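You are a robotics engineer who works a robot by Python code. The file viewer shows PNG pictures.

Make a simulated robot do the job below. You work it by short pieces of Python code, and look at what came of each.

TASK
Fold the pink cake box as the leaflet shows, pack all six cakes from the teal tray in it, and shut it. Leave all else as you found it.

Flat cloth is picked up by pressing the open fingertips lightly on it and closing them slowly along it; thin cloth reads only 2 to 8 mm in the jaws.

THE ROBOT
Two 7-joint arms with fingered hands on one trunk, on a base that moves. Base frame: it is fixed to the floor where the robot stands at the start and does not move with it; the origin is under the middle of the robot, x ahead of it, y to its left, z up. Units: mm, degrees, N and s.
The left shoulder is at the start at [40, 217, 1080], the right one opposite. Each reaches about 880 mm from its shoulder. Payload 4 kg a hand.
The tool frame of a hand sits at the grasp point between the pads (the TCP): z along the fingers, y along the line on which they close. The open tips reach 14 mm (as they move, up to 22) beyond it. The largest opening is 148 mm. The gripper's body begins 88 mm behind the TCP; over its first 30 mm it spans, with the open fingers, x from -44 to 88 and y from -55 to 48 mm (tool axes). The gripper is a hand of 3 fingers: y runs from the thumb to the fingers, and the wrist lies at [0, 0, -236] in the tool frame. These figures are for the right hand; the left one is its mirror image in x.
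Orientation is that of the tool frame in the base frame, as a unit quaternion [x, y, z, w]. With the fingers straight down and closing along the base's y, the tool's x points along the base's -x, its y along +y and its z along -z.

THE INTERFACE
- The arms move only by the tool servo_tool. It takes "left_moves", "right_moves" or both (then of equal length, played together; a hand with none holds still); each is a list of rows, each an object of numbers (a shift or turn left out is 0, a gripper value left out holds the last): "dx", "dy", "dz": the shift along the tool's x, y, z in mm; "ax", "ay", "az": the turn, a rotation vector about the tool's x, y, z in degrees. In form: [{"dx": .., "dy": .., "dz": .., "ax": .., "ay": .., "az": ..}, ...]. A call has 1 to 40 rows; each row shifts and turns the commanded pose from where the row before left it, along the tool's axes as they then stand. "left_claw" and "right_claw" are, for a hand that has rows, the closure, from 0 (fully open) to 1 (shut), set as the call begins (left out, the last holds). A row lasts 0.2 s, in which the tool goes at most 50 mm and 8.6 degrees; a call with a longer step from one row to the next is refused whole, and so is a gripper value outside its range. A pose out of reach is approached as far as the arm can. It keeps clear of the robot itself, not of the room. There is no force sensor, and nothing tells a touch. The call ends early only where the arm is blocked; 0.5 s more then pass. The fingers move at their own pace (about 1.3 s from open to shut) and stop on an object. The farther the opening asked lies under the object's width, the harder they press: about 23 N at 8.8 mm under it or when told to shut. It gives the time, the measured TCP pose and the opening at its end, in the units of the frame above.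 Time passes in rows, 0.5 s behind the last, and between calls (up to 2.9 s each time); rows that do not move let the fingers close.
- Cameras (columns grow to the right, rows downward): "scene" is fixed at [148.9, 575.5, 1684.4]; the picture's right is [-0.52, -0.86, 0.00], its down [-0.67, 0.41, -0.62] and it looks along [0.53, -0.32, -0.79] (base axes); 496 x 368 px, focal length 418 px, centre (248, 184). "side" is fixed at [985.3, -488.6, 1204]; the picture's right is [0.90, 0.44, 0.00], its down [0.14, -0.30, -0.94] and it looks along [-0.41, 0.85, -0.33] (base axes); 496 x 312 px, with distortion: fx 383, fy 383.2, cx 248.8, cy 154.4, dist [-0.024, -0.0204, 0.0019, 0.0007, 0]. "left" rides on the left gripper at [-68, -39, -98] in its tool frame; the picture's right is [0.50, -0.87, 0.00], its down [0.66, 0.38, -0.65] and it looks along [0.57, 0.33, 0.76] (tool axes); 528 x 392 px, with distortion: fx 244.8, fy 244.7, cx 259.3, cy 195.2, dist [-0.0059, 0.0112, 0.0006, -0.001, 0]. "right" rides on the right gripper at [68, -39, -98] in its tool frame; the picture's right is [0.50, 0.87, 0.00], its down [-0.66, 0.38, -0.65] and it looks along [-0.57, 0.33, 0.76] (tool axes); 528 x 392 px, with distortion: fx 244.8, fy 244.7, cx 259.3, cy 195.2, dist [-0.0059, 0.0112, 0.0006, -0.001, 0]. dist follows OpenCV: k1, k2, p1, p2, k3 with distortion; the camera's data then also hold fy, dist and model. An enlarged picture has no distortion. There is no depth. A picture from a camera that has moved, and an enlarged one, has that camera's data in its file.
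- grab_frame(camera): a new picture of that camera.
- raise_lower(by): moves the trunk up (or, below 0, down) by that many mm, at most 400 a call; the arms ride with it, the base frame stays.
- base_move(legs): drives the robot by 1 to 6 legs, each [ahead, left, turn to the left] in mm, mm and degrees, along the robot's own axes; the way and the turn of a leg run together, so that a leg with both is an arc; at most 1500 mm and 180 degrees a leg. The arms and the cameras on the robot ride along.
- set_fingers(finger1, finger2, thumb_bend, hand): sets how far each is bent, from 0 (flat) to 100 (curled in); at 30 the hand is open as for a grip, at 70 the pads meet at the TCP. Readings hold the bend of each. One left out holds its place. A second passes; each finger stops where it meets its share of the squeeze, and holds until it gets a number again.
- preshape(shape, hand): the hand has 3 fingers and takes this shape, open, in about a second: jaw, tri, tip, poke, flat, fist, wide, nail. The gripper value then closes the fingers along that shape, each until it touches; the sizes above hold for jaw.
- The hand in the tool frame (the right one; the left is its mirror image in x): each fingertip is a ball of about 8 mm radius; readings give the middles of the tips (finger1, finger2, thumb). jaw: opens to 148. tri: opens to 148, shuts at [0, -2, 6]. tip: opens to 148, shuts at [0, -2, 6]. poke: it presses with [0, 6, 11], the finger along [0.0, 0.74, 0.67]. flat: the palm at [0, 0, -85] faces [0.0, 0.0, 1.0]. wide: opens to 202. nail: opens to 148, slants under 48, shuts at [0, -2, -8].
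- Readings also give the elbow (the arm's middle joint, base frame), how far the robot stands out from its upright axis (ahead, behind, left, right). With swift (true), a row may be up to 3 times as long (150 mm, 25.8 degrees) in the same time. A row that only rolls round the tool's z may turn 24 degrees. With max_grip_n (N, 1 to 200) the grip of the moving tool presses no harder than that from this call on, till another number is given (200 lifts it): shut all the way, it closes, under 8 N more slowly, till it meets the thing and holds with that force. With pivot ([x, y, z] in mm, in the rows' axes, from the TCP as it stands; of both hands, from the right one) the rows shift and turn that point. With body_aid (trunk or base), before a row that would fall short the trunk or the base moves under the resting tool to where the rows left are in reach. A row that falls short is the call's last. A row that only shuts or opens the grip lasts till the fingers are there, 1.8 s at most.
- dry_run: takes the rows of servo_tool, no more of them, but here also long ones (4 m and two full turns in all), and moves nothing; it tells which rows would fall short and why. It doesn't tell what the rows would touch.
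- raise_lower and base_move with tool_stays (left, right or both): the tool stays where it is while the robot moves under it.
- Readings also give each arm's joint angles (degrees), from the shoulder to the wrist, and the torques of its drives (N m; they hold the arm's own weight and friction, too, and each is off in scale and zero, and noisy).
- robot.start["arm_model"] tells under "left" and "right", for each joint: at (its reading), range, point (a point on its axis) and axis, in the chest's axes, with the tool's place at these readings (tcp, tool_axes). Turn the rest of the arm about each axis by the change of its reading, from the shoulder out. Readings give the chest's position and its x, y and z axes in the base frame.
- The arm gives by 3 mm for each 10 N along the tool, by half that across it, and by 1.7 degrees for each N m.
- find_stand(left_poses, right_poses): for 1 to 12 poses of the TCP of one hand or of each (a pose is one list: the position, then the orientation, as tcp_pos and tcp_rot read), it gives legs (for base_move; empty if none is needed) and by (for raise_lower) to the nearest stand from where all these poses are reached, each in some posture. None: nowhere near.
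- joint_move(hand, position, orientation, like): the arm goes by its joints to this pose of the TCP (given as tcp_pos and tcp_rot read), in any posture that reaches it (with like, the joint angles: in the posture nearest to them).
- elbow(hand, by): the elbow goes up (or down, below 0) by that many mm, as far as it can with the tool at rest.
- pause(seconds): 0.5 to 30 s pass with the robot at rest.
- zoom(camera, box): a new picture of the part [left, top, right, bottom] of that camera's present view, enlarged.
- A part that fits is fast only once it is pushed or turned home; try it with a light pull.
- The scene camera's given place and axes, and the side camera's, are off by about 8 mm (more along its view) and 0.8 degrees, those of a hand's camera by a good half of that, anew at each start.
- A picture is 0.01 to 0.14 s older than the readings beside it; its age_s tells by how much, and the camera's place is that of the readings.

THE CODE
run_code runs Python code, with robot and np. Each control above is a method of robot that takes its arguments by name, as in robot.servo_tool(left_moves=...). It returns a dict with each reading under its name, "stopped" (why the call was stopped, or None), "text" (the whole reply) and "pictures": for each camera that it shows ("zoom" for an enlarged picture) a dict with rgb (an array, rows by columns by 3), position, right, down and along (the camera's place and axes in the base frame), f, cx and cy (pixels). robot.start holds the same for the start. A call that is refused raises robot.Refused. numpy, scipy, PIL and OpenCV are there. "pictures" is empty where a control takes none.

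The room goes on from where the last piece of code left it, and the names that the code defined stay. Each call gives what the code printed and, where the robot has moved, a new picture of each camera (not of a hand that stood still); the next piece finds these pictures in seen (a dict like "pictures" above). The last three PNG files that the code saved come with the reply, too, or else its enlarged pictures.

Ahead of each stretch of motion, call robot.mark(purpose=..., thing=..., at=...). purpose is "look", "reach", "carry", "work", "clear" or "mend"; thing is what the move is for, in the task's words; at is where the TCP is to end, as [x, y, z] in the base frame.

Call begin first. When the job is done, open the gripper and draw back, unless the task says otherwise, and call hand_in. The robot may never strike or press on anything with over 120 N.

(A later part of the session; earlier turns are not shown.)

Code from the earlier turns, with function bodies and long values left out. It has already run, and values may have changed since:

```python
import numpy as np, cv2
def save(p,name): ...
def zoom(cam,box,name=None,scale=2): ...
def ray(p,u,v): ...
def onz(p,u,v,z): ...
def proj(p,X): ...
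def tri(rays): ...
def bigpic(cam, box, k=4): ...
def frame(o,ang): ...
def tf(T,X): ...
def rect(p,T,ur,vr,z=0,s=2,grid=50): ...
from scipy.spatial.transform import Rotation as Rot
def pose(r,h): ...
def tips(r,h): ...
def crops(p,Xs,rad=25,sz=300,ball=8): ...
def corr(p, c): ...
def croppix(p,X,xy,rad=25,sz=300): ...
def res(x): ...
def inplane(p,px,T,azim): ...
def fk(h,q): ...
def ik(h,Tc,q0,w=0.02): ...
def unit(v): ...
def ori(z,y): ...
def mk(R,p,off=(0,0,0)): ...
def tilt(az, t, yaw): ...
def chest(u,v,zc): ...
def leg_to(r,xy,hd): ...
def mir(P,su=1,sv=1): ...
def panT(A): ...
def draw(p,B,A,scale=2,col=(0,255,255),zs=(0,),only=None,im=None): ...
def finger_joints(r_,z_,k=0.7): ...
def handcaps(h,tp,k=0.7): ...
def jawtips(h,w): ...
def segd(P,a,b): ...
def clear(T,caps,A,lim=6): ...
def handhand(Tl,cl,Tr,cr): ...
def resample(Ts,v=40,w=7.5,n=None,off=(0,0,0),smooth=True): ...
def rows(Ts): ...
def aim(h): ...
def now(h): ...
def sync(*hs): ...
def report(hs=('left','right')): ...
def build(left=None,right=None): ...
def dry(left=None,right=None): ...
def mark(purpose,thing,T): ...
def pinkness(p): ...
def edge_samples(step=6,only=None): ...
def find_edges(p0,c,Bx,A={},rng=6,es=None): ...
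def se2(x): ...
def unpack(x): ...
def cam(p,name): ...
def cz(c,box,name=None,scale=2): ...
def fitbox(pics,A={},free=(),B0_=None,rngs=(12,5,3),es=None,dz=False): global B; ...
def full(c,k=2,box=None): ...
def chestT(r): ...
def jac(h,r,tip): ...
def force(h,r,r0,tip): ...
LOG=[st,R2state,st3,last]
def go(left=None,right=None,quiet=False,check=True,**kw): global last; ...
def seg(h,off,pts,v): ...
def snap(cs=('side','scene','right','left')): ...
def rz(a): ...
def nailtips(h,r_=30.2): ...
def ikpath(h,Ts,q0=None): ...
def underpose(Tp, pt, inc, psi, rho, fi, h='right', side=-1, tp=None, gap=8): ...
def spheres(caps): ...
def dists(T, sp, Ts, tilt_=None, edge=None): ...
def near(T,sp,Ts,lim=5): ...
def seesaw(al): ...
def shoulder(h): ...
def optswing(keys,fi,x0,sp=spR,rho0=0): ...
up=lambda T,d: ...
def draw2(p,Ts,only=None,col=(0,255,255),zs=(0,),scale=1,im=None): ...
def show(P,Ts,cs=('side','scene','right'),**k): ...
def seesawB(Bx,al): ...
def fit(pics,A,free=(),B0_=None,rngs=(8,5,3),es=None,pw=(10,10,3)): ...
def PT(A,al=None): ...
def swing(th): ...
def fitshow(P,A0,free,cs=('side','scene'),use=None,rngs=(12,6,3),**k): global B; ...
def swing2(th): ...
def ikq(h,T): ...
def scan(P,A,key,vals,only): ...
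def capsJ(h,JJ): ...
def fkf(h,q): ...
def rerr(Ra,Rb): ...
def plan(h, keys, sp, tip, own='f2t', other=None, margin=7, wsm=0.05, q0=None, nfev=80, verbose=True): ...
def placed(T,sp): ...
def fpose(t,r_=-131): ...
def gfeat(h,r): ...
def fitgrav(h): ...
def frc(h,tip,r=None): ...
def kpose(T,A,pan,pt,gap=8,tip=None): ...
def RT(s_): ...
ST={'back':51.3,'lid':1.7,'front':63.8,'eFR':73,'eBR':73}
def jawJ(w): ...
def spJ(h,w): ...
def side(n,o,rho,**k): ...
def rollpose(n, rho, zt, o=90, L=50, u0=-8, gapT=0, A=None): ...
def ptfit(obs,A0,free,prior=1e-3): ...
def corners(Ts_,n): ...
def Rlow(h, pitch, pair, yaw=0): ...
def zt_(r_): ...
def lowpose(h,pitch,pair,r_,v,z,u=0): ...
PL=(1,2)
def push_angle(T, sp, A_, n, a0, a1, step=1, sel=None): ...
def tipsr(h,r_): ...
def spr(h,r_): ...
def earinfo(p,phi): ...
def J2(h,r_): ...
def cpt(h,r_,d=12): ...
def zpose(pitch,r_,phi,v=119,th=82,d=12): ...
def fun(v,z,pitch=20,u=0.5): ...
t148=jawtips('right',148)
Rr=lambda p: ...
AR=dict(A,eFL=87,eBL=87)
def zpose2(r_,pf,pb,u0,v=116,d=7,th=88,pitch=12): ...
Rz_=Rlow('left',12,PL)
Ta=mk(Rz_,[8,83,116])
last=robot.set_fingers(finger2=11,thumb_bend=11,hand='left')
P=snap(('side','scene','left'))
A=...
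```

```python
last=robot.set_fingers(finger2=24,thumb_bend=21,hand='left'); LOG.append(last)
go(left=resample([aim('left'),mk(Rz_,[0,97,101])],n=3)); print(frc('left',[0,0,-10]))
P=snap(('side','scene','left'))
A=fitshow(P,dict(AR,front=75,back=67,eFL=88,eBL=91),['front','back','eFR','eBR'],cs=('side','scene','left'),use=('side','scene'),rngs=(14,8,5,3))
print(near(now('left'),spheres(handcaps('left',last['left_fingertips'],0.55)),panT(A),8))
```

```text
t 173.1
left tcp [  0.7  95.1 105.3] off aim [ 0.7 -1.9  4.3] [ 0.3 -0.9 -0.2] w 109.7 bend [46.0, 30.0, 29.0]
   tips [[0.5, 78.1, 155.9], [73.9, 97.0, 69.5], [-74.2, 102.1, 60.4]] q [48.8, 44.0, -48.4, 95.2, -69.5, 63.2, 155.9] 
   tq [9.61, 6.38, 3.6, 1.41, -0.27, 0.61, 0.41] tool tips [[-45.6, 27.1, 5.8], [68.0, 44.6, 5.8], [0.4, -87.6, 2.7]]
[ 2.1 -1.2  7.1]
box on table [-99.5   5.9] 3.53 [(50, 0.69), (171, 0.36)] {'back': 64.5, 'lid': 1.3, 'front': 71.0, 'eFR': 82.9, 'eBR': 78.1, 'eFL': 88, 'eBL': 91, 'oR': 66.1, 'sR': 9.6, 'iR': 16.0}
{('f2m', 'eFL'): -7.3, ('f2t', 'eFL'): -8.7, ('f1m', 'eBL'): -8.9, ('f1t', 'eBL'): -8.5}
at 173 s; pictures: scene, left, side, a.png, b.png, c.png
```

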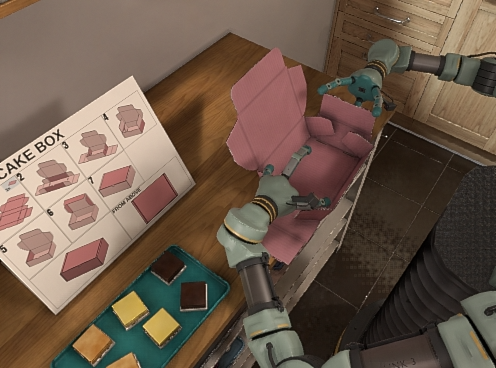

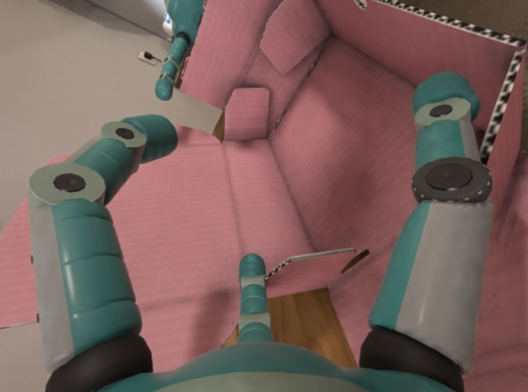

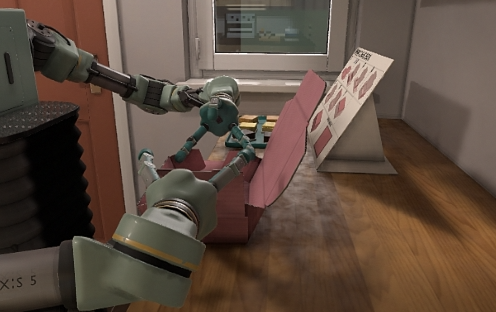

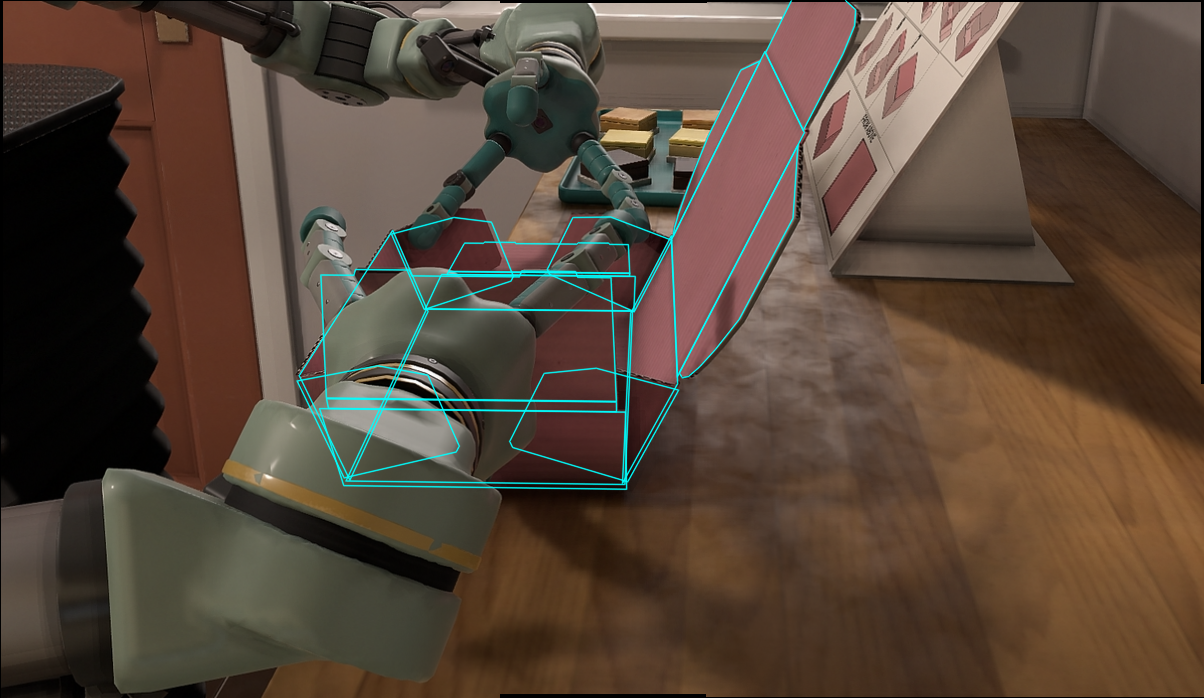

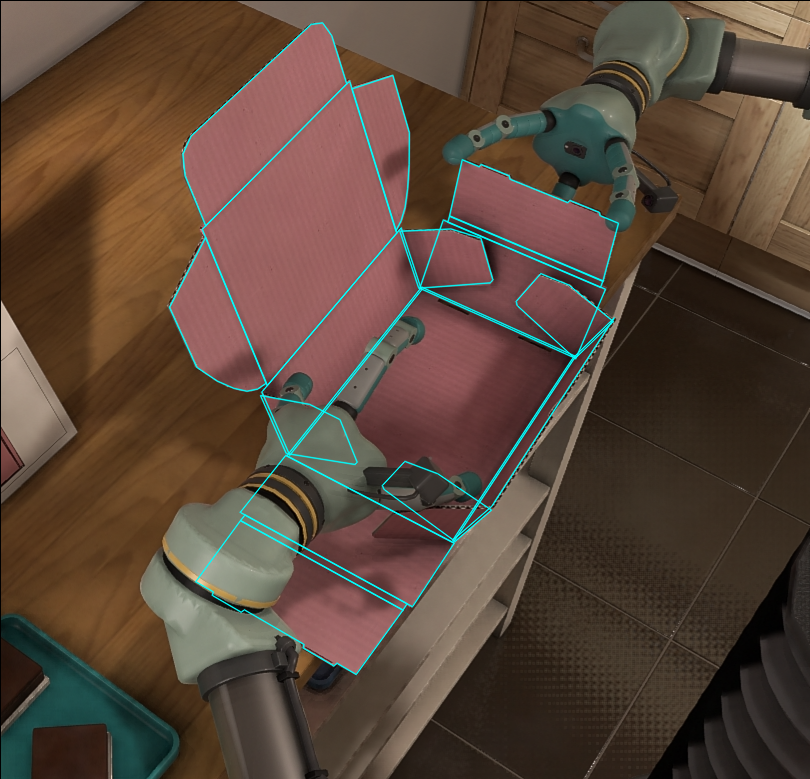

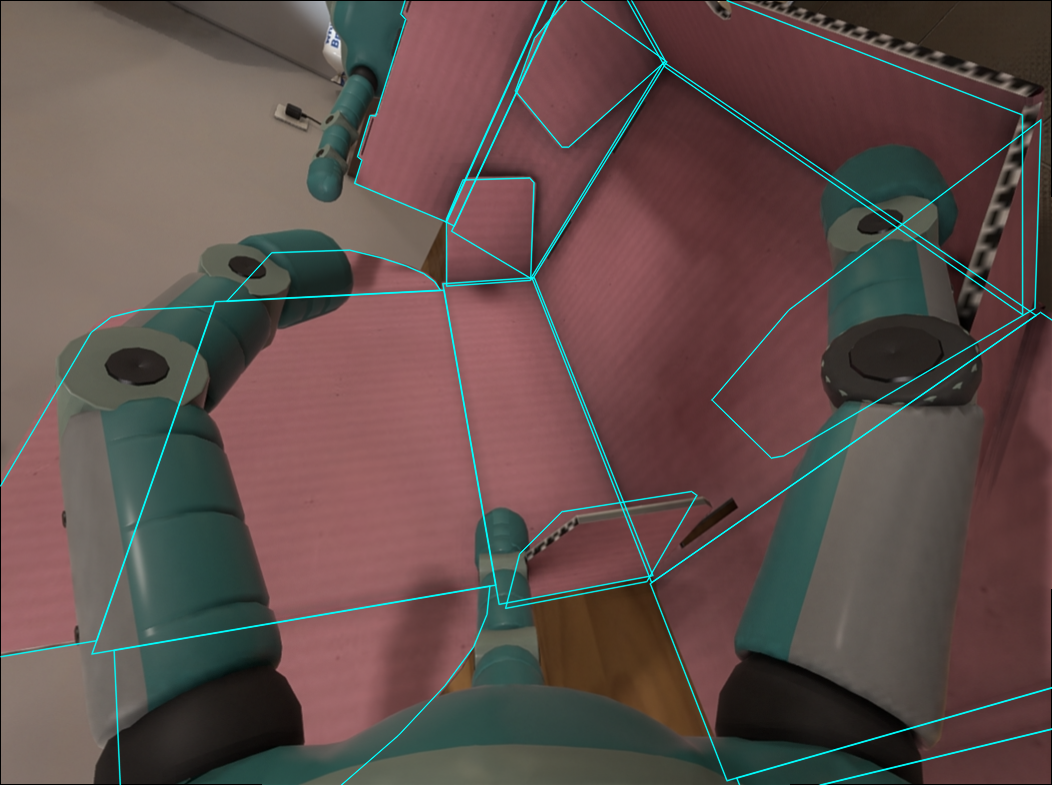

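```python
ST.update(front=71,back=64.5,eFL=58,eBL=89,eFR=83,eBR=79); AR=dict(A,eFL=58,eBL=89)
def tips3(h,rs): return np.array([tipsr(h,r_)[i] for i,r_ in enumerate(rs)])
def Rpr(pitch,roll,yaw=0): return rz(yaw)@Rot.from_euler('y',roll,degrees=True).as_matrix()@Rlow('left',pitch,PL)   # roll>0: thumb (front) up
cB=lambda r_: cpt('left',r_,18)[1]
c0=tf(aim('left'),cB(86)); print('aim contact',c0.round(1),'actual tip',tf(now('left'),last['left_fingertips']).round(1))
def mpt(phi,L=41,h=62.3): c,s=np.cos(np.radians(phi)),np.sin(np.radians(phi)); return np.array([76+h*c-L*s,0,h*s+L*c-1.5])
def hyb(phi,rb,pitch,roll,pre=0): return mk(Rpr(pitch,roll),c0+mpt(phi)-mpt(64.5)-[0,0,pre],cB(rb))
for phi,rb,rt,pitch,roll,pf in [(64.5,86,88,12,0,71),(68,86,88,6,12,71),(68,70,113,6,12,71),(78,70,113,5,8,71),(84,70,113,5,0,71),(88,70,113,5,-8,71),(90,62,95,5,-8,88),(90,62,88,5,-8,90)]:
    T=hyb(phi,rb,pitch,roll); t3=tips3('left',[52,rb,rt]); s_=spheres(handcaps('left',t3,0.55))
    print(phi,rb,rt,T[:3,3].round(0),tf(T,t3).round(0).tolist(),{k:v for k,v in near(up(T,[0,0,3]),s_,panT(dict(AR,back=phi,front=pf,eFL=70)),6).items() if k[1]!='eBL'})
print(ikpath('left',[hyb(68,86,6,12),hyb(78,70,5,8),hyb(88,70,5,-8)]))
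```

```text
aim contact [ 69.3 118.4  64.8] actual tip [[  0.6  78.  155.9]
 [ 74.1  96.9  69.5]
 [-74.1 102.   60.4]]
64.5 86 88 [  0.  97. 101.] [[0.0, 80.0, 151.0], [75.0, 103.0, 58.0], [-76.0, 104.0, 58.0]] {('f2m', 'eFL'): -9.2, ('f2t', 'eFL'): -7.0}
68 86 88 [  5. 101. 116.] [[16.0, 89.0, 166.0], [69.0, 102.0, 58.0], [-79.0, 103.0, 89.0]] {}
68 70 113 [ 11. 103. 111.] [[22.0, 91.0, 161.0], [63.0, 101.0, 63.0], [-96.0, 124.0, 78.0]] {}
78 70 113 [ -4. 103. 103.] [[3.0, 93.0, 154.0], [51.0, 100.0, 60.0], [-109.0, 123.0, 63.0]] {('f2t', 'front'): 5.6}
84 70 113 [-17. 103.  92.] [[-17.0, 93.0, 143.0], [44.0, 100.0, 56.0], [-115.0, 123.0, 37.0]] {}
88 70 113 [-26. 103.  80.] [[-33.0, 93.0, 131.0], [39.0, 100.0, 54.0], [-115.0, 123.0, 12.0]] {}
90 62 95 [-24. 104.  77.] [[-31.0, 94.0, 128.0], [34.0, 101.0, 54.0], [-98.0, 110.0, 19.0]] {}
90 62 88 [-24. 104.  77.] [[-31.0, 94.0, 128.0], [34.0, 101.0, 54.0], [-93.0, 106.0, 23.0]] {('f2m', 'front'): 4.1, ('f2t', 'front'): 4.6, ('f2m', 'eFL'): 4.1, ('f2t', 'eFL'): 4.6}
[[ 47.  42. -47.  89. -63.  67. 159.   0.]
 [ 44.  43. -45.  91. -62.  66. 154.   0.]
 [ 37.  43. -42.  96. -64.  63. 139.   0.]]
at 173 s; pictures: none, as the robot has not moved
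```

```python
TA=hyb(72,86,3,11,1)
mark('mend','cake box: hold the front wall from outside',hyb(90,70,3,-3))
go(left=resample([aim('left'),hyb(66,86,6,8,0.5),TA],v=6,w=3.5,off=cB(86)),quiet=True)
last=robot.set_fingers(thumb_bend=0,hand='left'); LOG.append(last); report(['left']); print(frc('left',cB(86)))
P=snap(('side','scene','left'))
A=fitshow(P,dict(AR,back=72,eFL=70),['front','back','eFL'],cs=('side','scene','left'),use=('side','scene'),rngs=(14,8,5,3))
```

```text
left tcp [  1.5 100.4 116.4] off aim [ 2.2 -2.4  3. ] [ 0.3 -1.2 -0.5] w 131.6 bend [46.0, 33.0, 1.0]
   tips [[11.0, 91.5, 168.1], [63.5, 95.5, 70.4], [-102.5, 118.5, 78.5]] q [43.7, 42.0, -43.2, 91.9, -62.2, 66.0, 157.2] 
   tq [9.76, 6.29, 3.39, 0.8, -0.67, 0.16, 0.46] tool tips [[-45.6, 27.1, 5.8], [64.3, 42.6, 6.5], [0.5, -111.3, -14.1]]
[-1.2  0.8  7.8]
box on table [-99.7   5.9] 3.47 [(43, 0.58), (166, 0.35)] {'back': 74.6, 'lid': 1.3, 'front': 68.7, 'eFR': 82.9, 'eBR': 78.1, 'eFL': 73.4, 'eBL': 89, 'oR': 66.1, 'sR': 9.6, 'iR': 16.0}
at 175 s; pictures: scene, left, side, a.png, b.png, c.png
```

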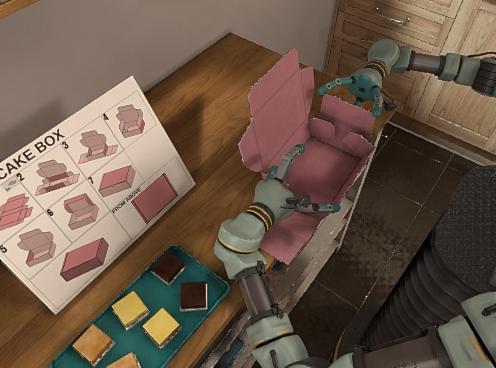

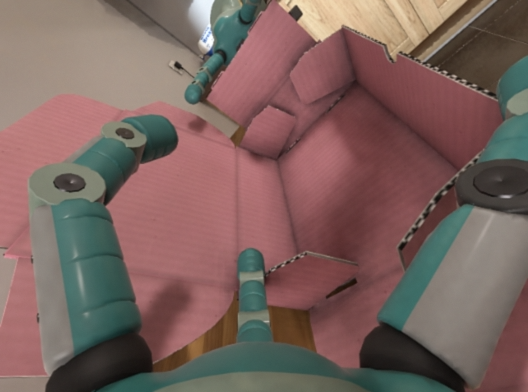

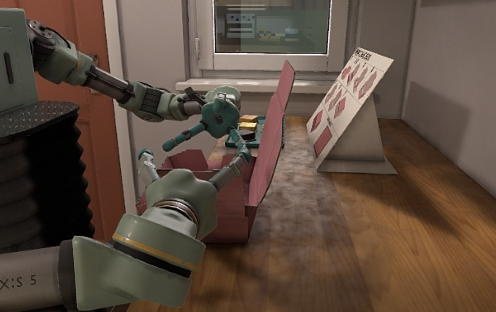

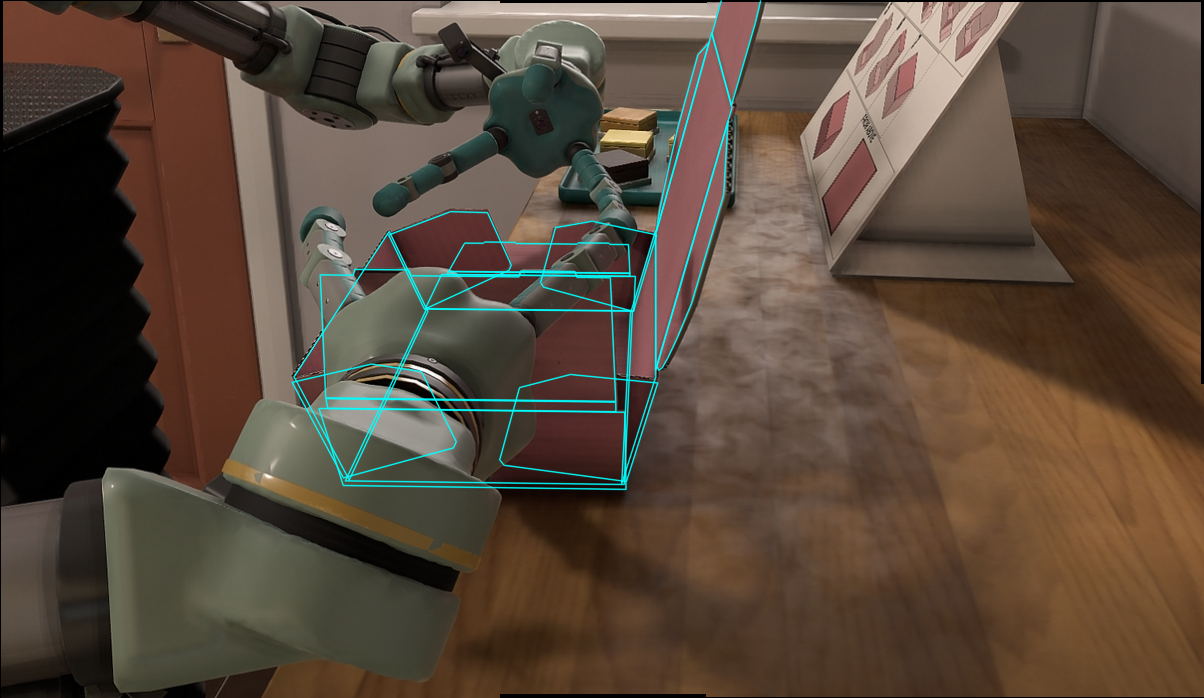

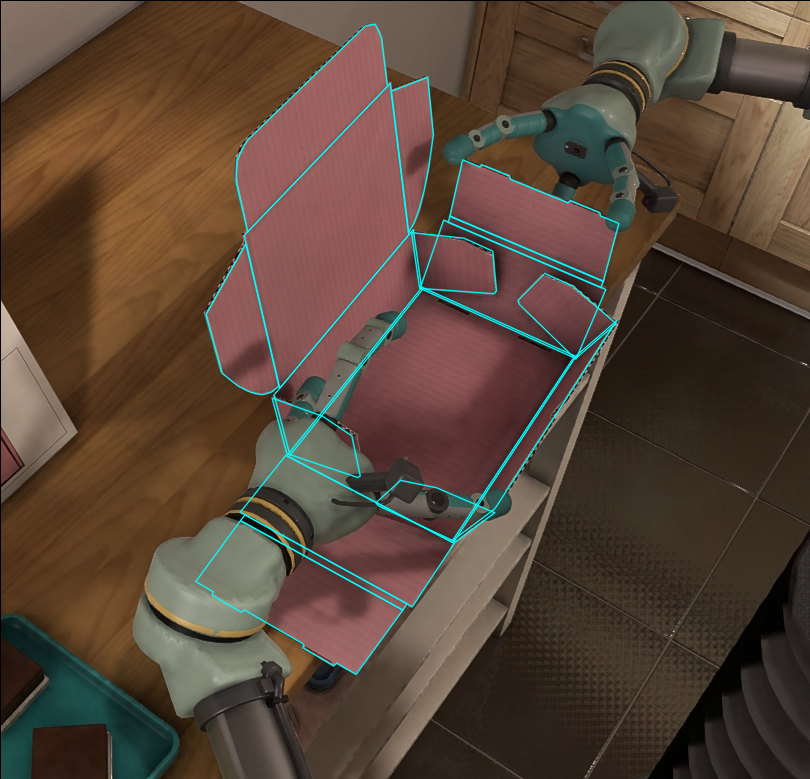

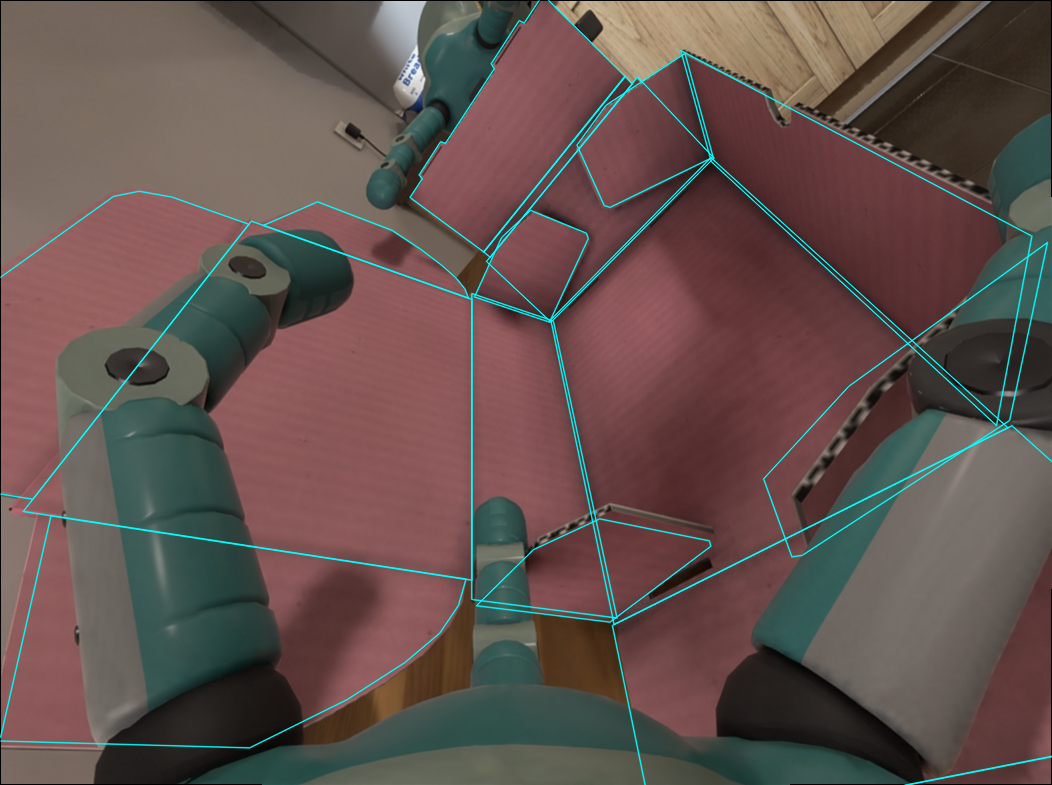

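```python
AR=dict(A,eFL=68); s_=spheres(handcaps('left',tips3('left',[52,86,113]),0.55))
pth=resample([aim('left'),hyb(79,86,3,10,1),hyb(83,86,3,3,1),hyb(85,86,3,-3,1)],v=5,w=3,off=cB(86))
for T in pth: print(tf(T,tips3('left',[52,86,113]))[2].round(0),{k:v for k,v in near(up(T,[2,-2,3]),s_,panT(dict(AR,back=87)),6).items() if k[1]!='eBL' and k[0][:2]!='f1'})
go(left=pth); print(frc('left',cB(86)))
P=snap(('side','scene','left'))
A=fitshow(P,dict(AR,back=87),['front','back','eFL','eBR'],cs=('side','scene','left'),use=('side','scene'),rngs=(14,8,5,3))
```

```text
[-107.  121.   77.] {}
[-112.  121.   74.] {}
[-116.  121.   72.] {}
[-119.  121.   64.] {}
[-120.  121.   55.] {}
[-122.  121.   47.] {}
[-122.  121.   38.] {}
[-122.  121.   30.] {}
t 177.4
left tcp [-27.4 101.6  94.3] off aim [-0.3 -1.3  3.3] [ 0.3 -1.2 -0.5] w 131.8 bend [46.0, 33.0, 1.0]
   tips [[-30.6, 92.8, 146.9], [44.8, 94.5, 66.7], [-119.6, 119.5, 32.4]] q [37.3, 43.2, -40.7, 97.1, -63.4, 63.0, 143.6] 
   tq [8.44, 7.22, 3.36, 0.59, -0.75, 0.01, 0.56] tool tips [[-45.6, 27.1, 5.8], [63.1, 44.4, 8.3], [0.1, -111.6, -14.0]]
[-2.1  0.9  8.4]
box on table [-99.3   5.6] 3.57 [(18, 0.92), (153, 0.38)] {'back': 87.6, 'lid': 1.3, 'front': 68.7, 'eFR': 82.9, 'eBR': 88.8, 'eFL': 68.1, 'eBL': 89, 'oR': 66.1, 'sR': 9.6, 'iR': 16.0}
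at 177 s; pictures: scene, left, side, a.png, b.png, c.png
```

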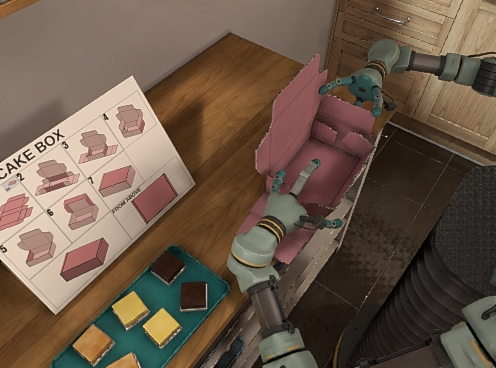

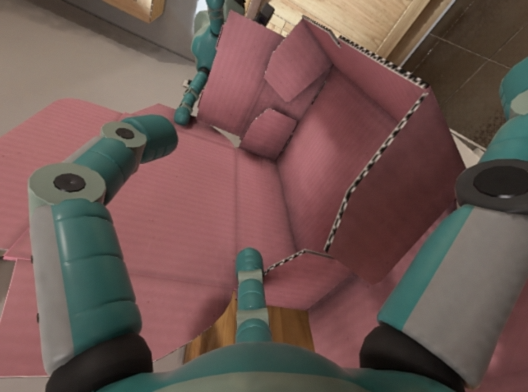

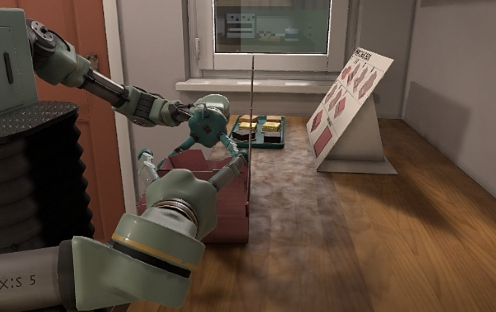

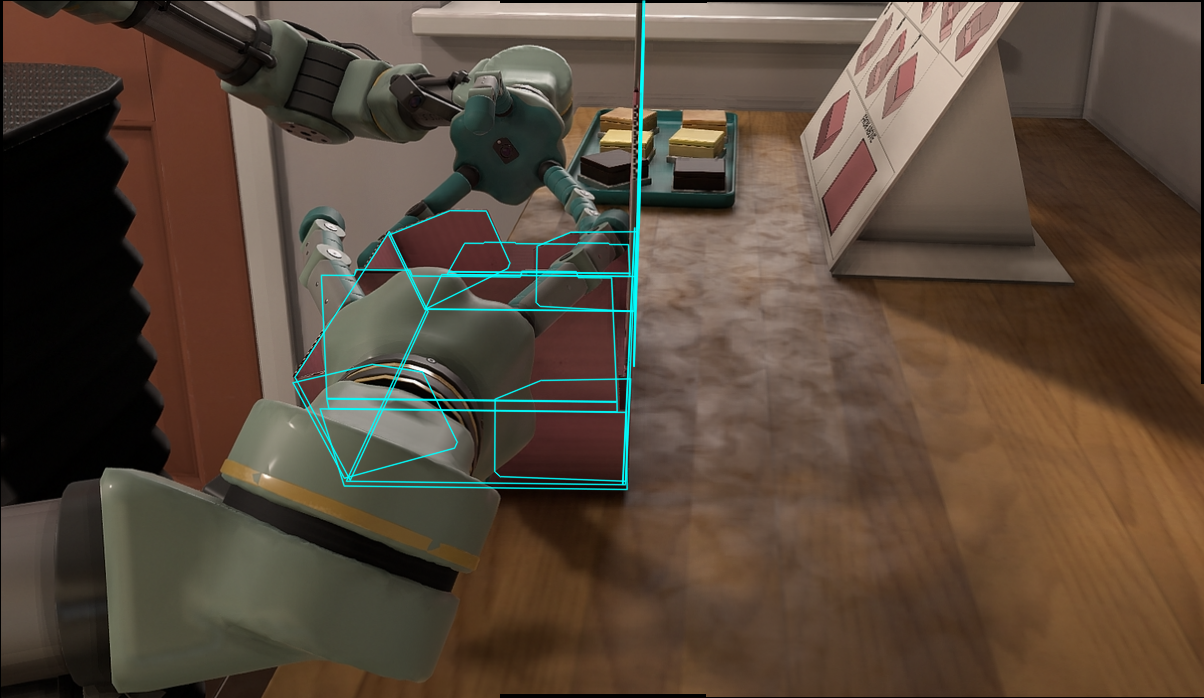

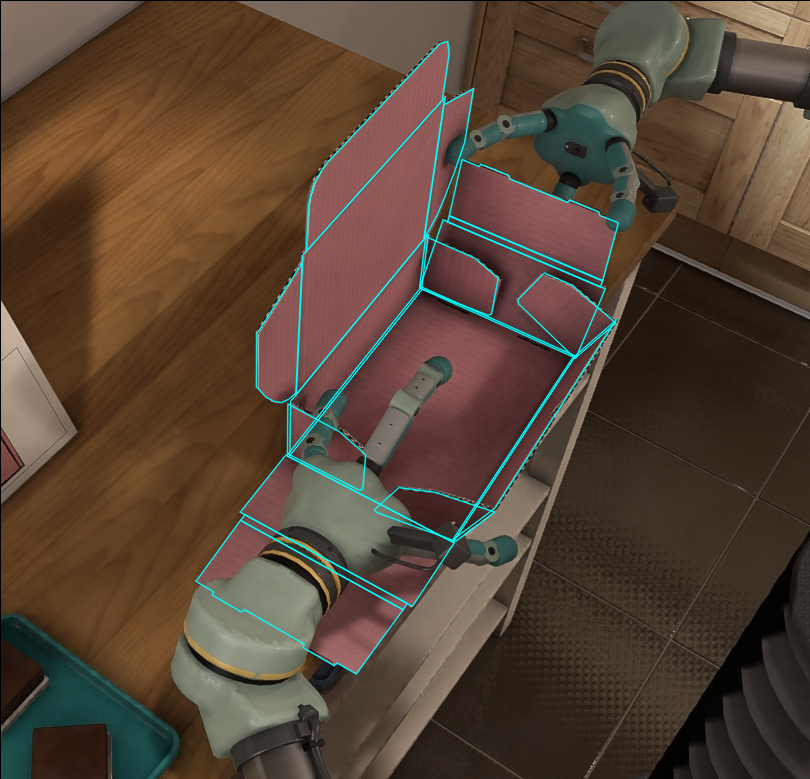

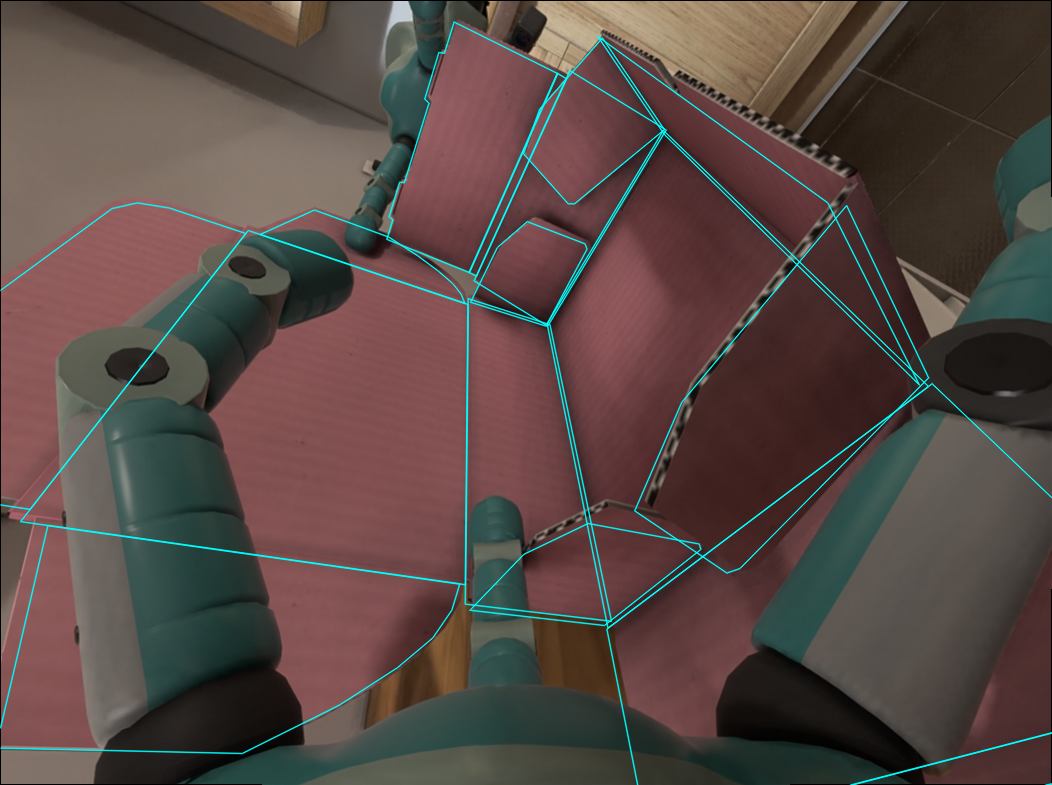

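```python
last=robot.set_fingers(thumb_bend=37,hand='left'); LOG.append(last)
last=robot.pause(seconds=0.6); LOG.append(last); report(['left']); print(frc('left',cB(86)))
P=snap(('side','scene','left'))
A=fitshow(P,dict(A,front=86,eFL=72),['front','back','eFL','eBR','eFR'],cs=('side','scene','left'),use=('side','scene'),rngs=(14,8,5,3))
```

```text
left tcp [-26.7 101.3  94.9] off aim [ 0.6 -1.8  3.9] [ 0.2 -1.1 -0.6] w 92.5 bend [46.0, 33.0, 35.0]
   tips [[-29.9, 92.6, 147.5], [45.1, 95.9, 67.4], [-85.3, 96.0, 54.5]] q [37.3, 43.2, -40.8, 97.1, -63.4, 63.1, 143.5] 
   tq [9.36, 7.96, 3.5, -0.23, -0.7, -0.31, 0.59] tool tips [[-45.6, 27.1, 5.8], [62.8, 44.2, 6.4], [0.3, -71.0, 8.1]]
[-3.3 -0.2  8.4]
box on table [-95.9   4.6] 4.6 [(25, 1.14), (171, 0.64)] {'back': 88.9, 'lid': 1.3, 'front': 91.6, 'eFR': 79.0, 'eBR': 88.8, 'eFL': 70.9, 'eBL': 89, 'oR': 66.1, 'sR': 9.6, 'iR': 16.0}
at 180 s; pictures: scene, left, side, a.png, b.png, c.png
```

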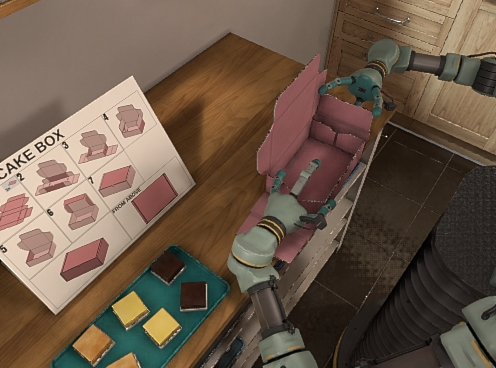

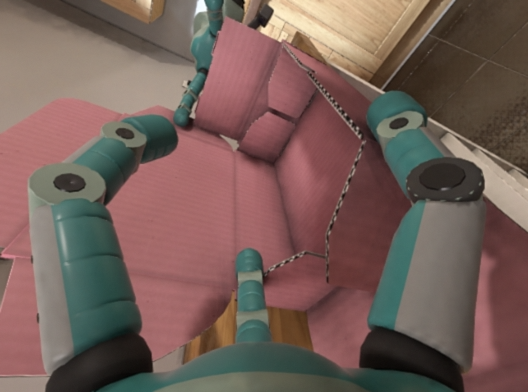

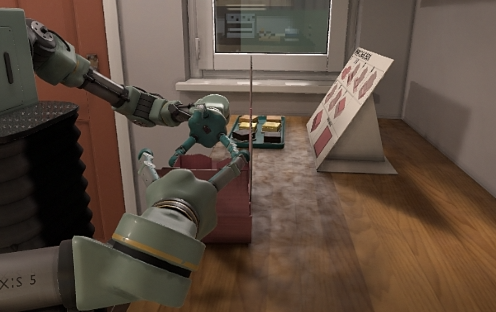

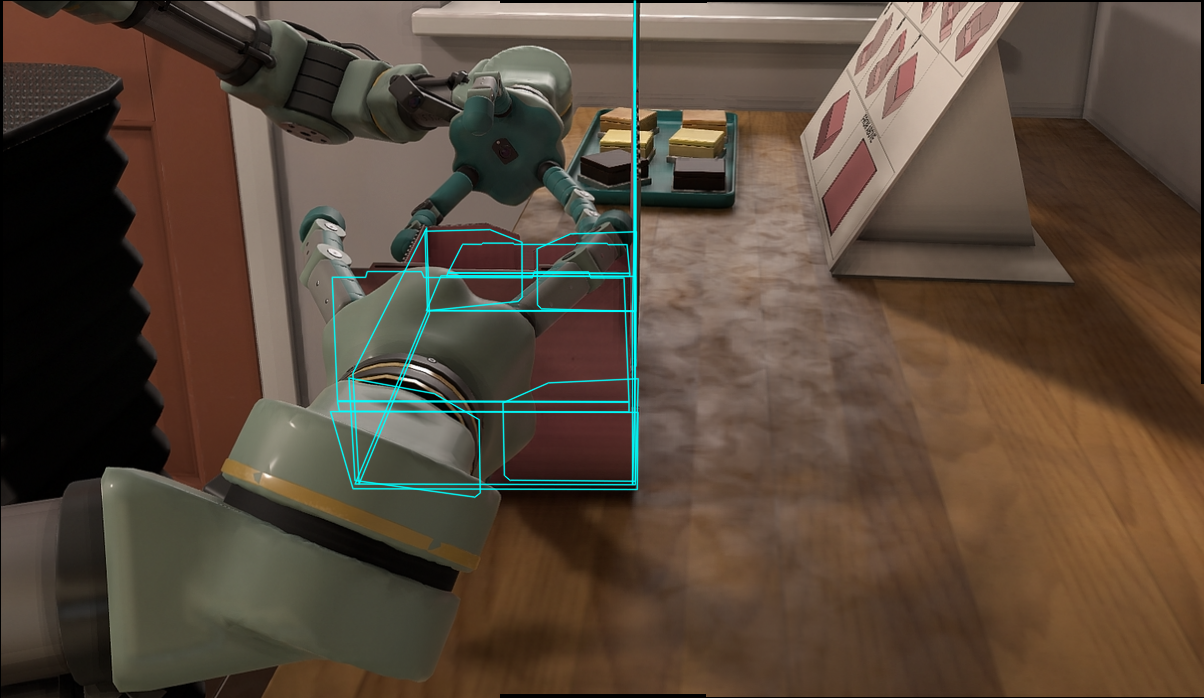

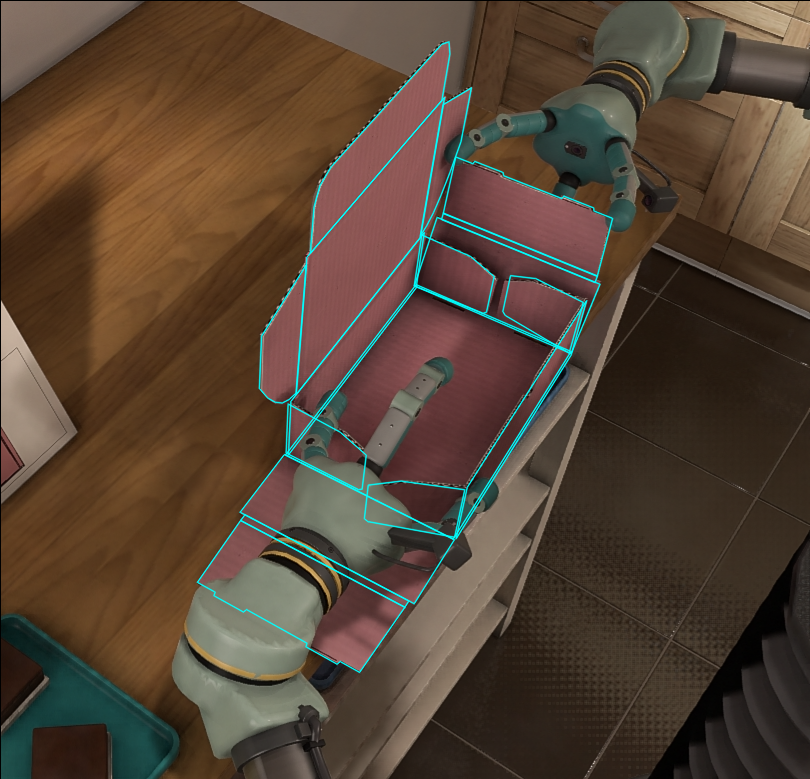

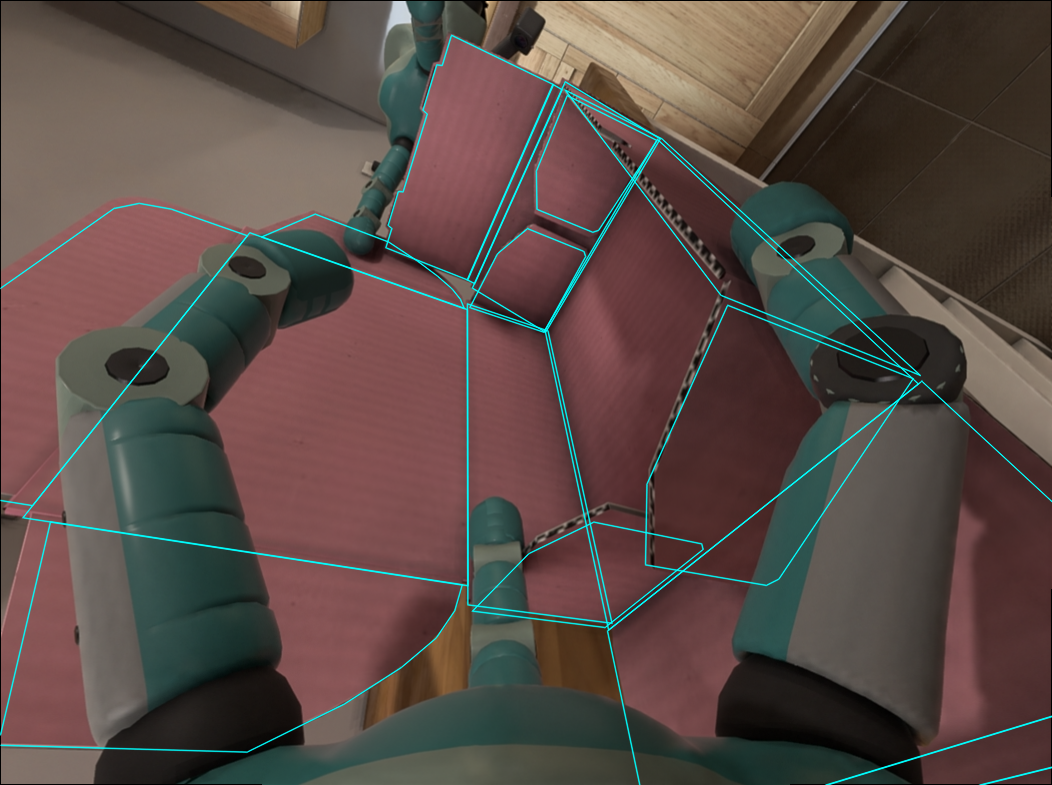

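```python
ST.update(front=90,back=89,eFL=71,eBL=90,eFR=89,eBR=89)
cl=cB(86); Tl=mk(Rot.from_euler('y',-3,degrees=True).as_matrix()@aim('left')[:3,:3],tf(aim('left'),cl)-[0,0,1.5],cl)
sync('right'); T0=aim('right'); t88=jawtips('right',88); mid=[0,26,6]
Tb1=mk(Rr(7),[-4,-168,150],t148[:2].mean(0))
Tb2=mk(Rr(7),[-4,-160,117],mid); Tb3=mk(Rr(8),[-4,-130,120],mid); Tb4=rollpose('R',26,48,o=89,gapT=4,u0=-4)[0]
print(tf(Tb2,t88).round(0),tf(Tb4,t88).round(0),near(Tb2,spJ('right',88),panT(side('R',66,26)),8))
mark('work','cake box: raise the right side wall again',Tb4)
go(left=resample([aim('left'),Tl],n=3,off=cl),right=resample([T0,Tb1],v=14),quiet=True)
go(right=[Tb1]+resample([Tb1,Tb2,Tb3,Tb4],v=[12,13,12],off=mid),right_claw=0.41)
print(frc('left',cl),frc('right',mid))
P=snap(('side','scene','left','right'))
A=fitshow(P,side('R',89,26),['front','back','oR','sR','iR'],cs=('side','scene','left'),use=('side','scene'),rngs=(10,6,3)); report(['left'])
```

```text
[[ -49. -160.  117.]
 [  41. -160.  117.]
 [  -4. -170.   40.]] [[ -49. -104.  122.]
 [  41. -104.  122.]
 [  -4. -131.   48.]] {('f0t', 'iR'): 6.8, ('f1t', 'iR'): 6.8}
t 184.9
right tcp [  -1.9 -117.1   99.9] off aim [2.1 1.4 0.5] [0.1 0.1 0. ] w 87.1 bend [46.0, 47.0, 46.0]
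   tips [[-46.6, -103.7, 122.1], [41.9, -103.2, 121.8], [-2.0, -129.8, 48.4]] q [63.1, 47.0, -63.0, 80.1, -65.0, 81.5, 78.3] 
   tq [18.06, 3.08, 6.96, 1.9, 1.07, 0.05, -0.07] tool tips [[44.7, 25.3, 5.1], [-43.8, 25.4, 5.5], [0.0, -52.8, 5.5]]
[-3.5 -0.3  9.1] [-1.2 -2.1 -0.8]
box on table [-94.6   4.3] 4.85 [(38, 0.93), (154, 0.57)] {'back': 89.1, 'lid': 1.3, 'front': 91.9, 'eFR': 89, 'eBR': 89, 'eFL': 71, 'eBL': 90, 'oR': 88.2, 'sR': 8.6, 'iR': 22.3}
left tcp [-30.6 102.7  90.6] off aim [ 0.6 -2.8  4.9] [ 0.1 -0.8 -0.3] w 92.2 bend [46.0, 32.0, 35.0]
   tips [[-36.4, 94.1, 143.0], [43.7, 95.5, 65.3], [-86.6, 98.4, 48.2]] q [36.6, 43.1, -40.4, 97.3, -63.8, 62.8, 140.7] 
   tq [8.7, 8.46, 3.06, -0.26, -1.01, -0.33, 0.52] tool tips [[-45.6, 27.1, 5.8], [64.6, 44.7, 7.0], [0.2, -69.9, 7.9]]
at 185 s; pictures: scene, right, left, side, a.png, b.png, c.png
```

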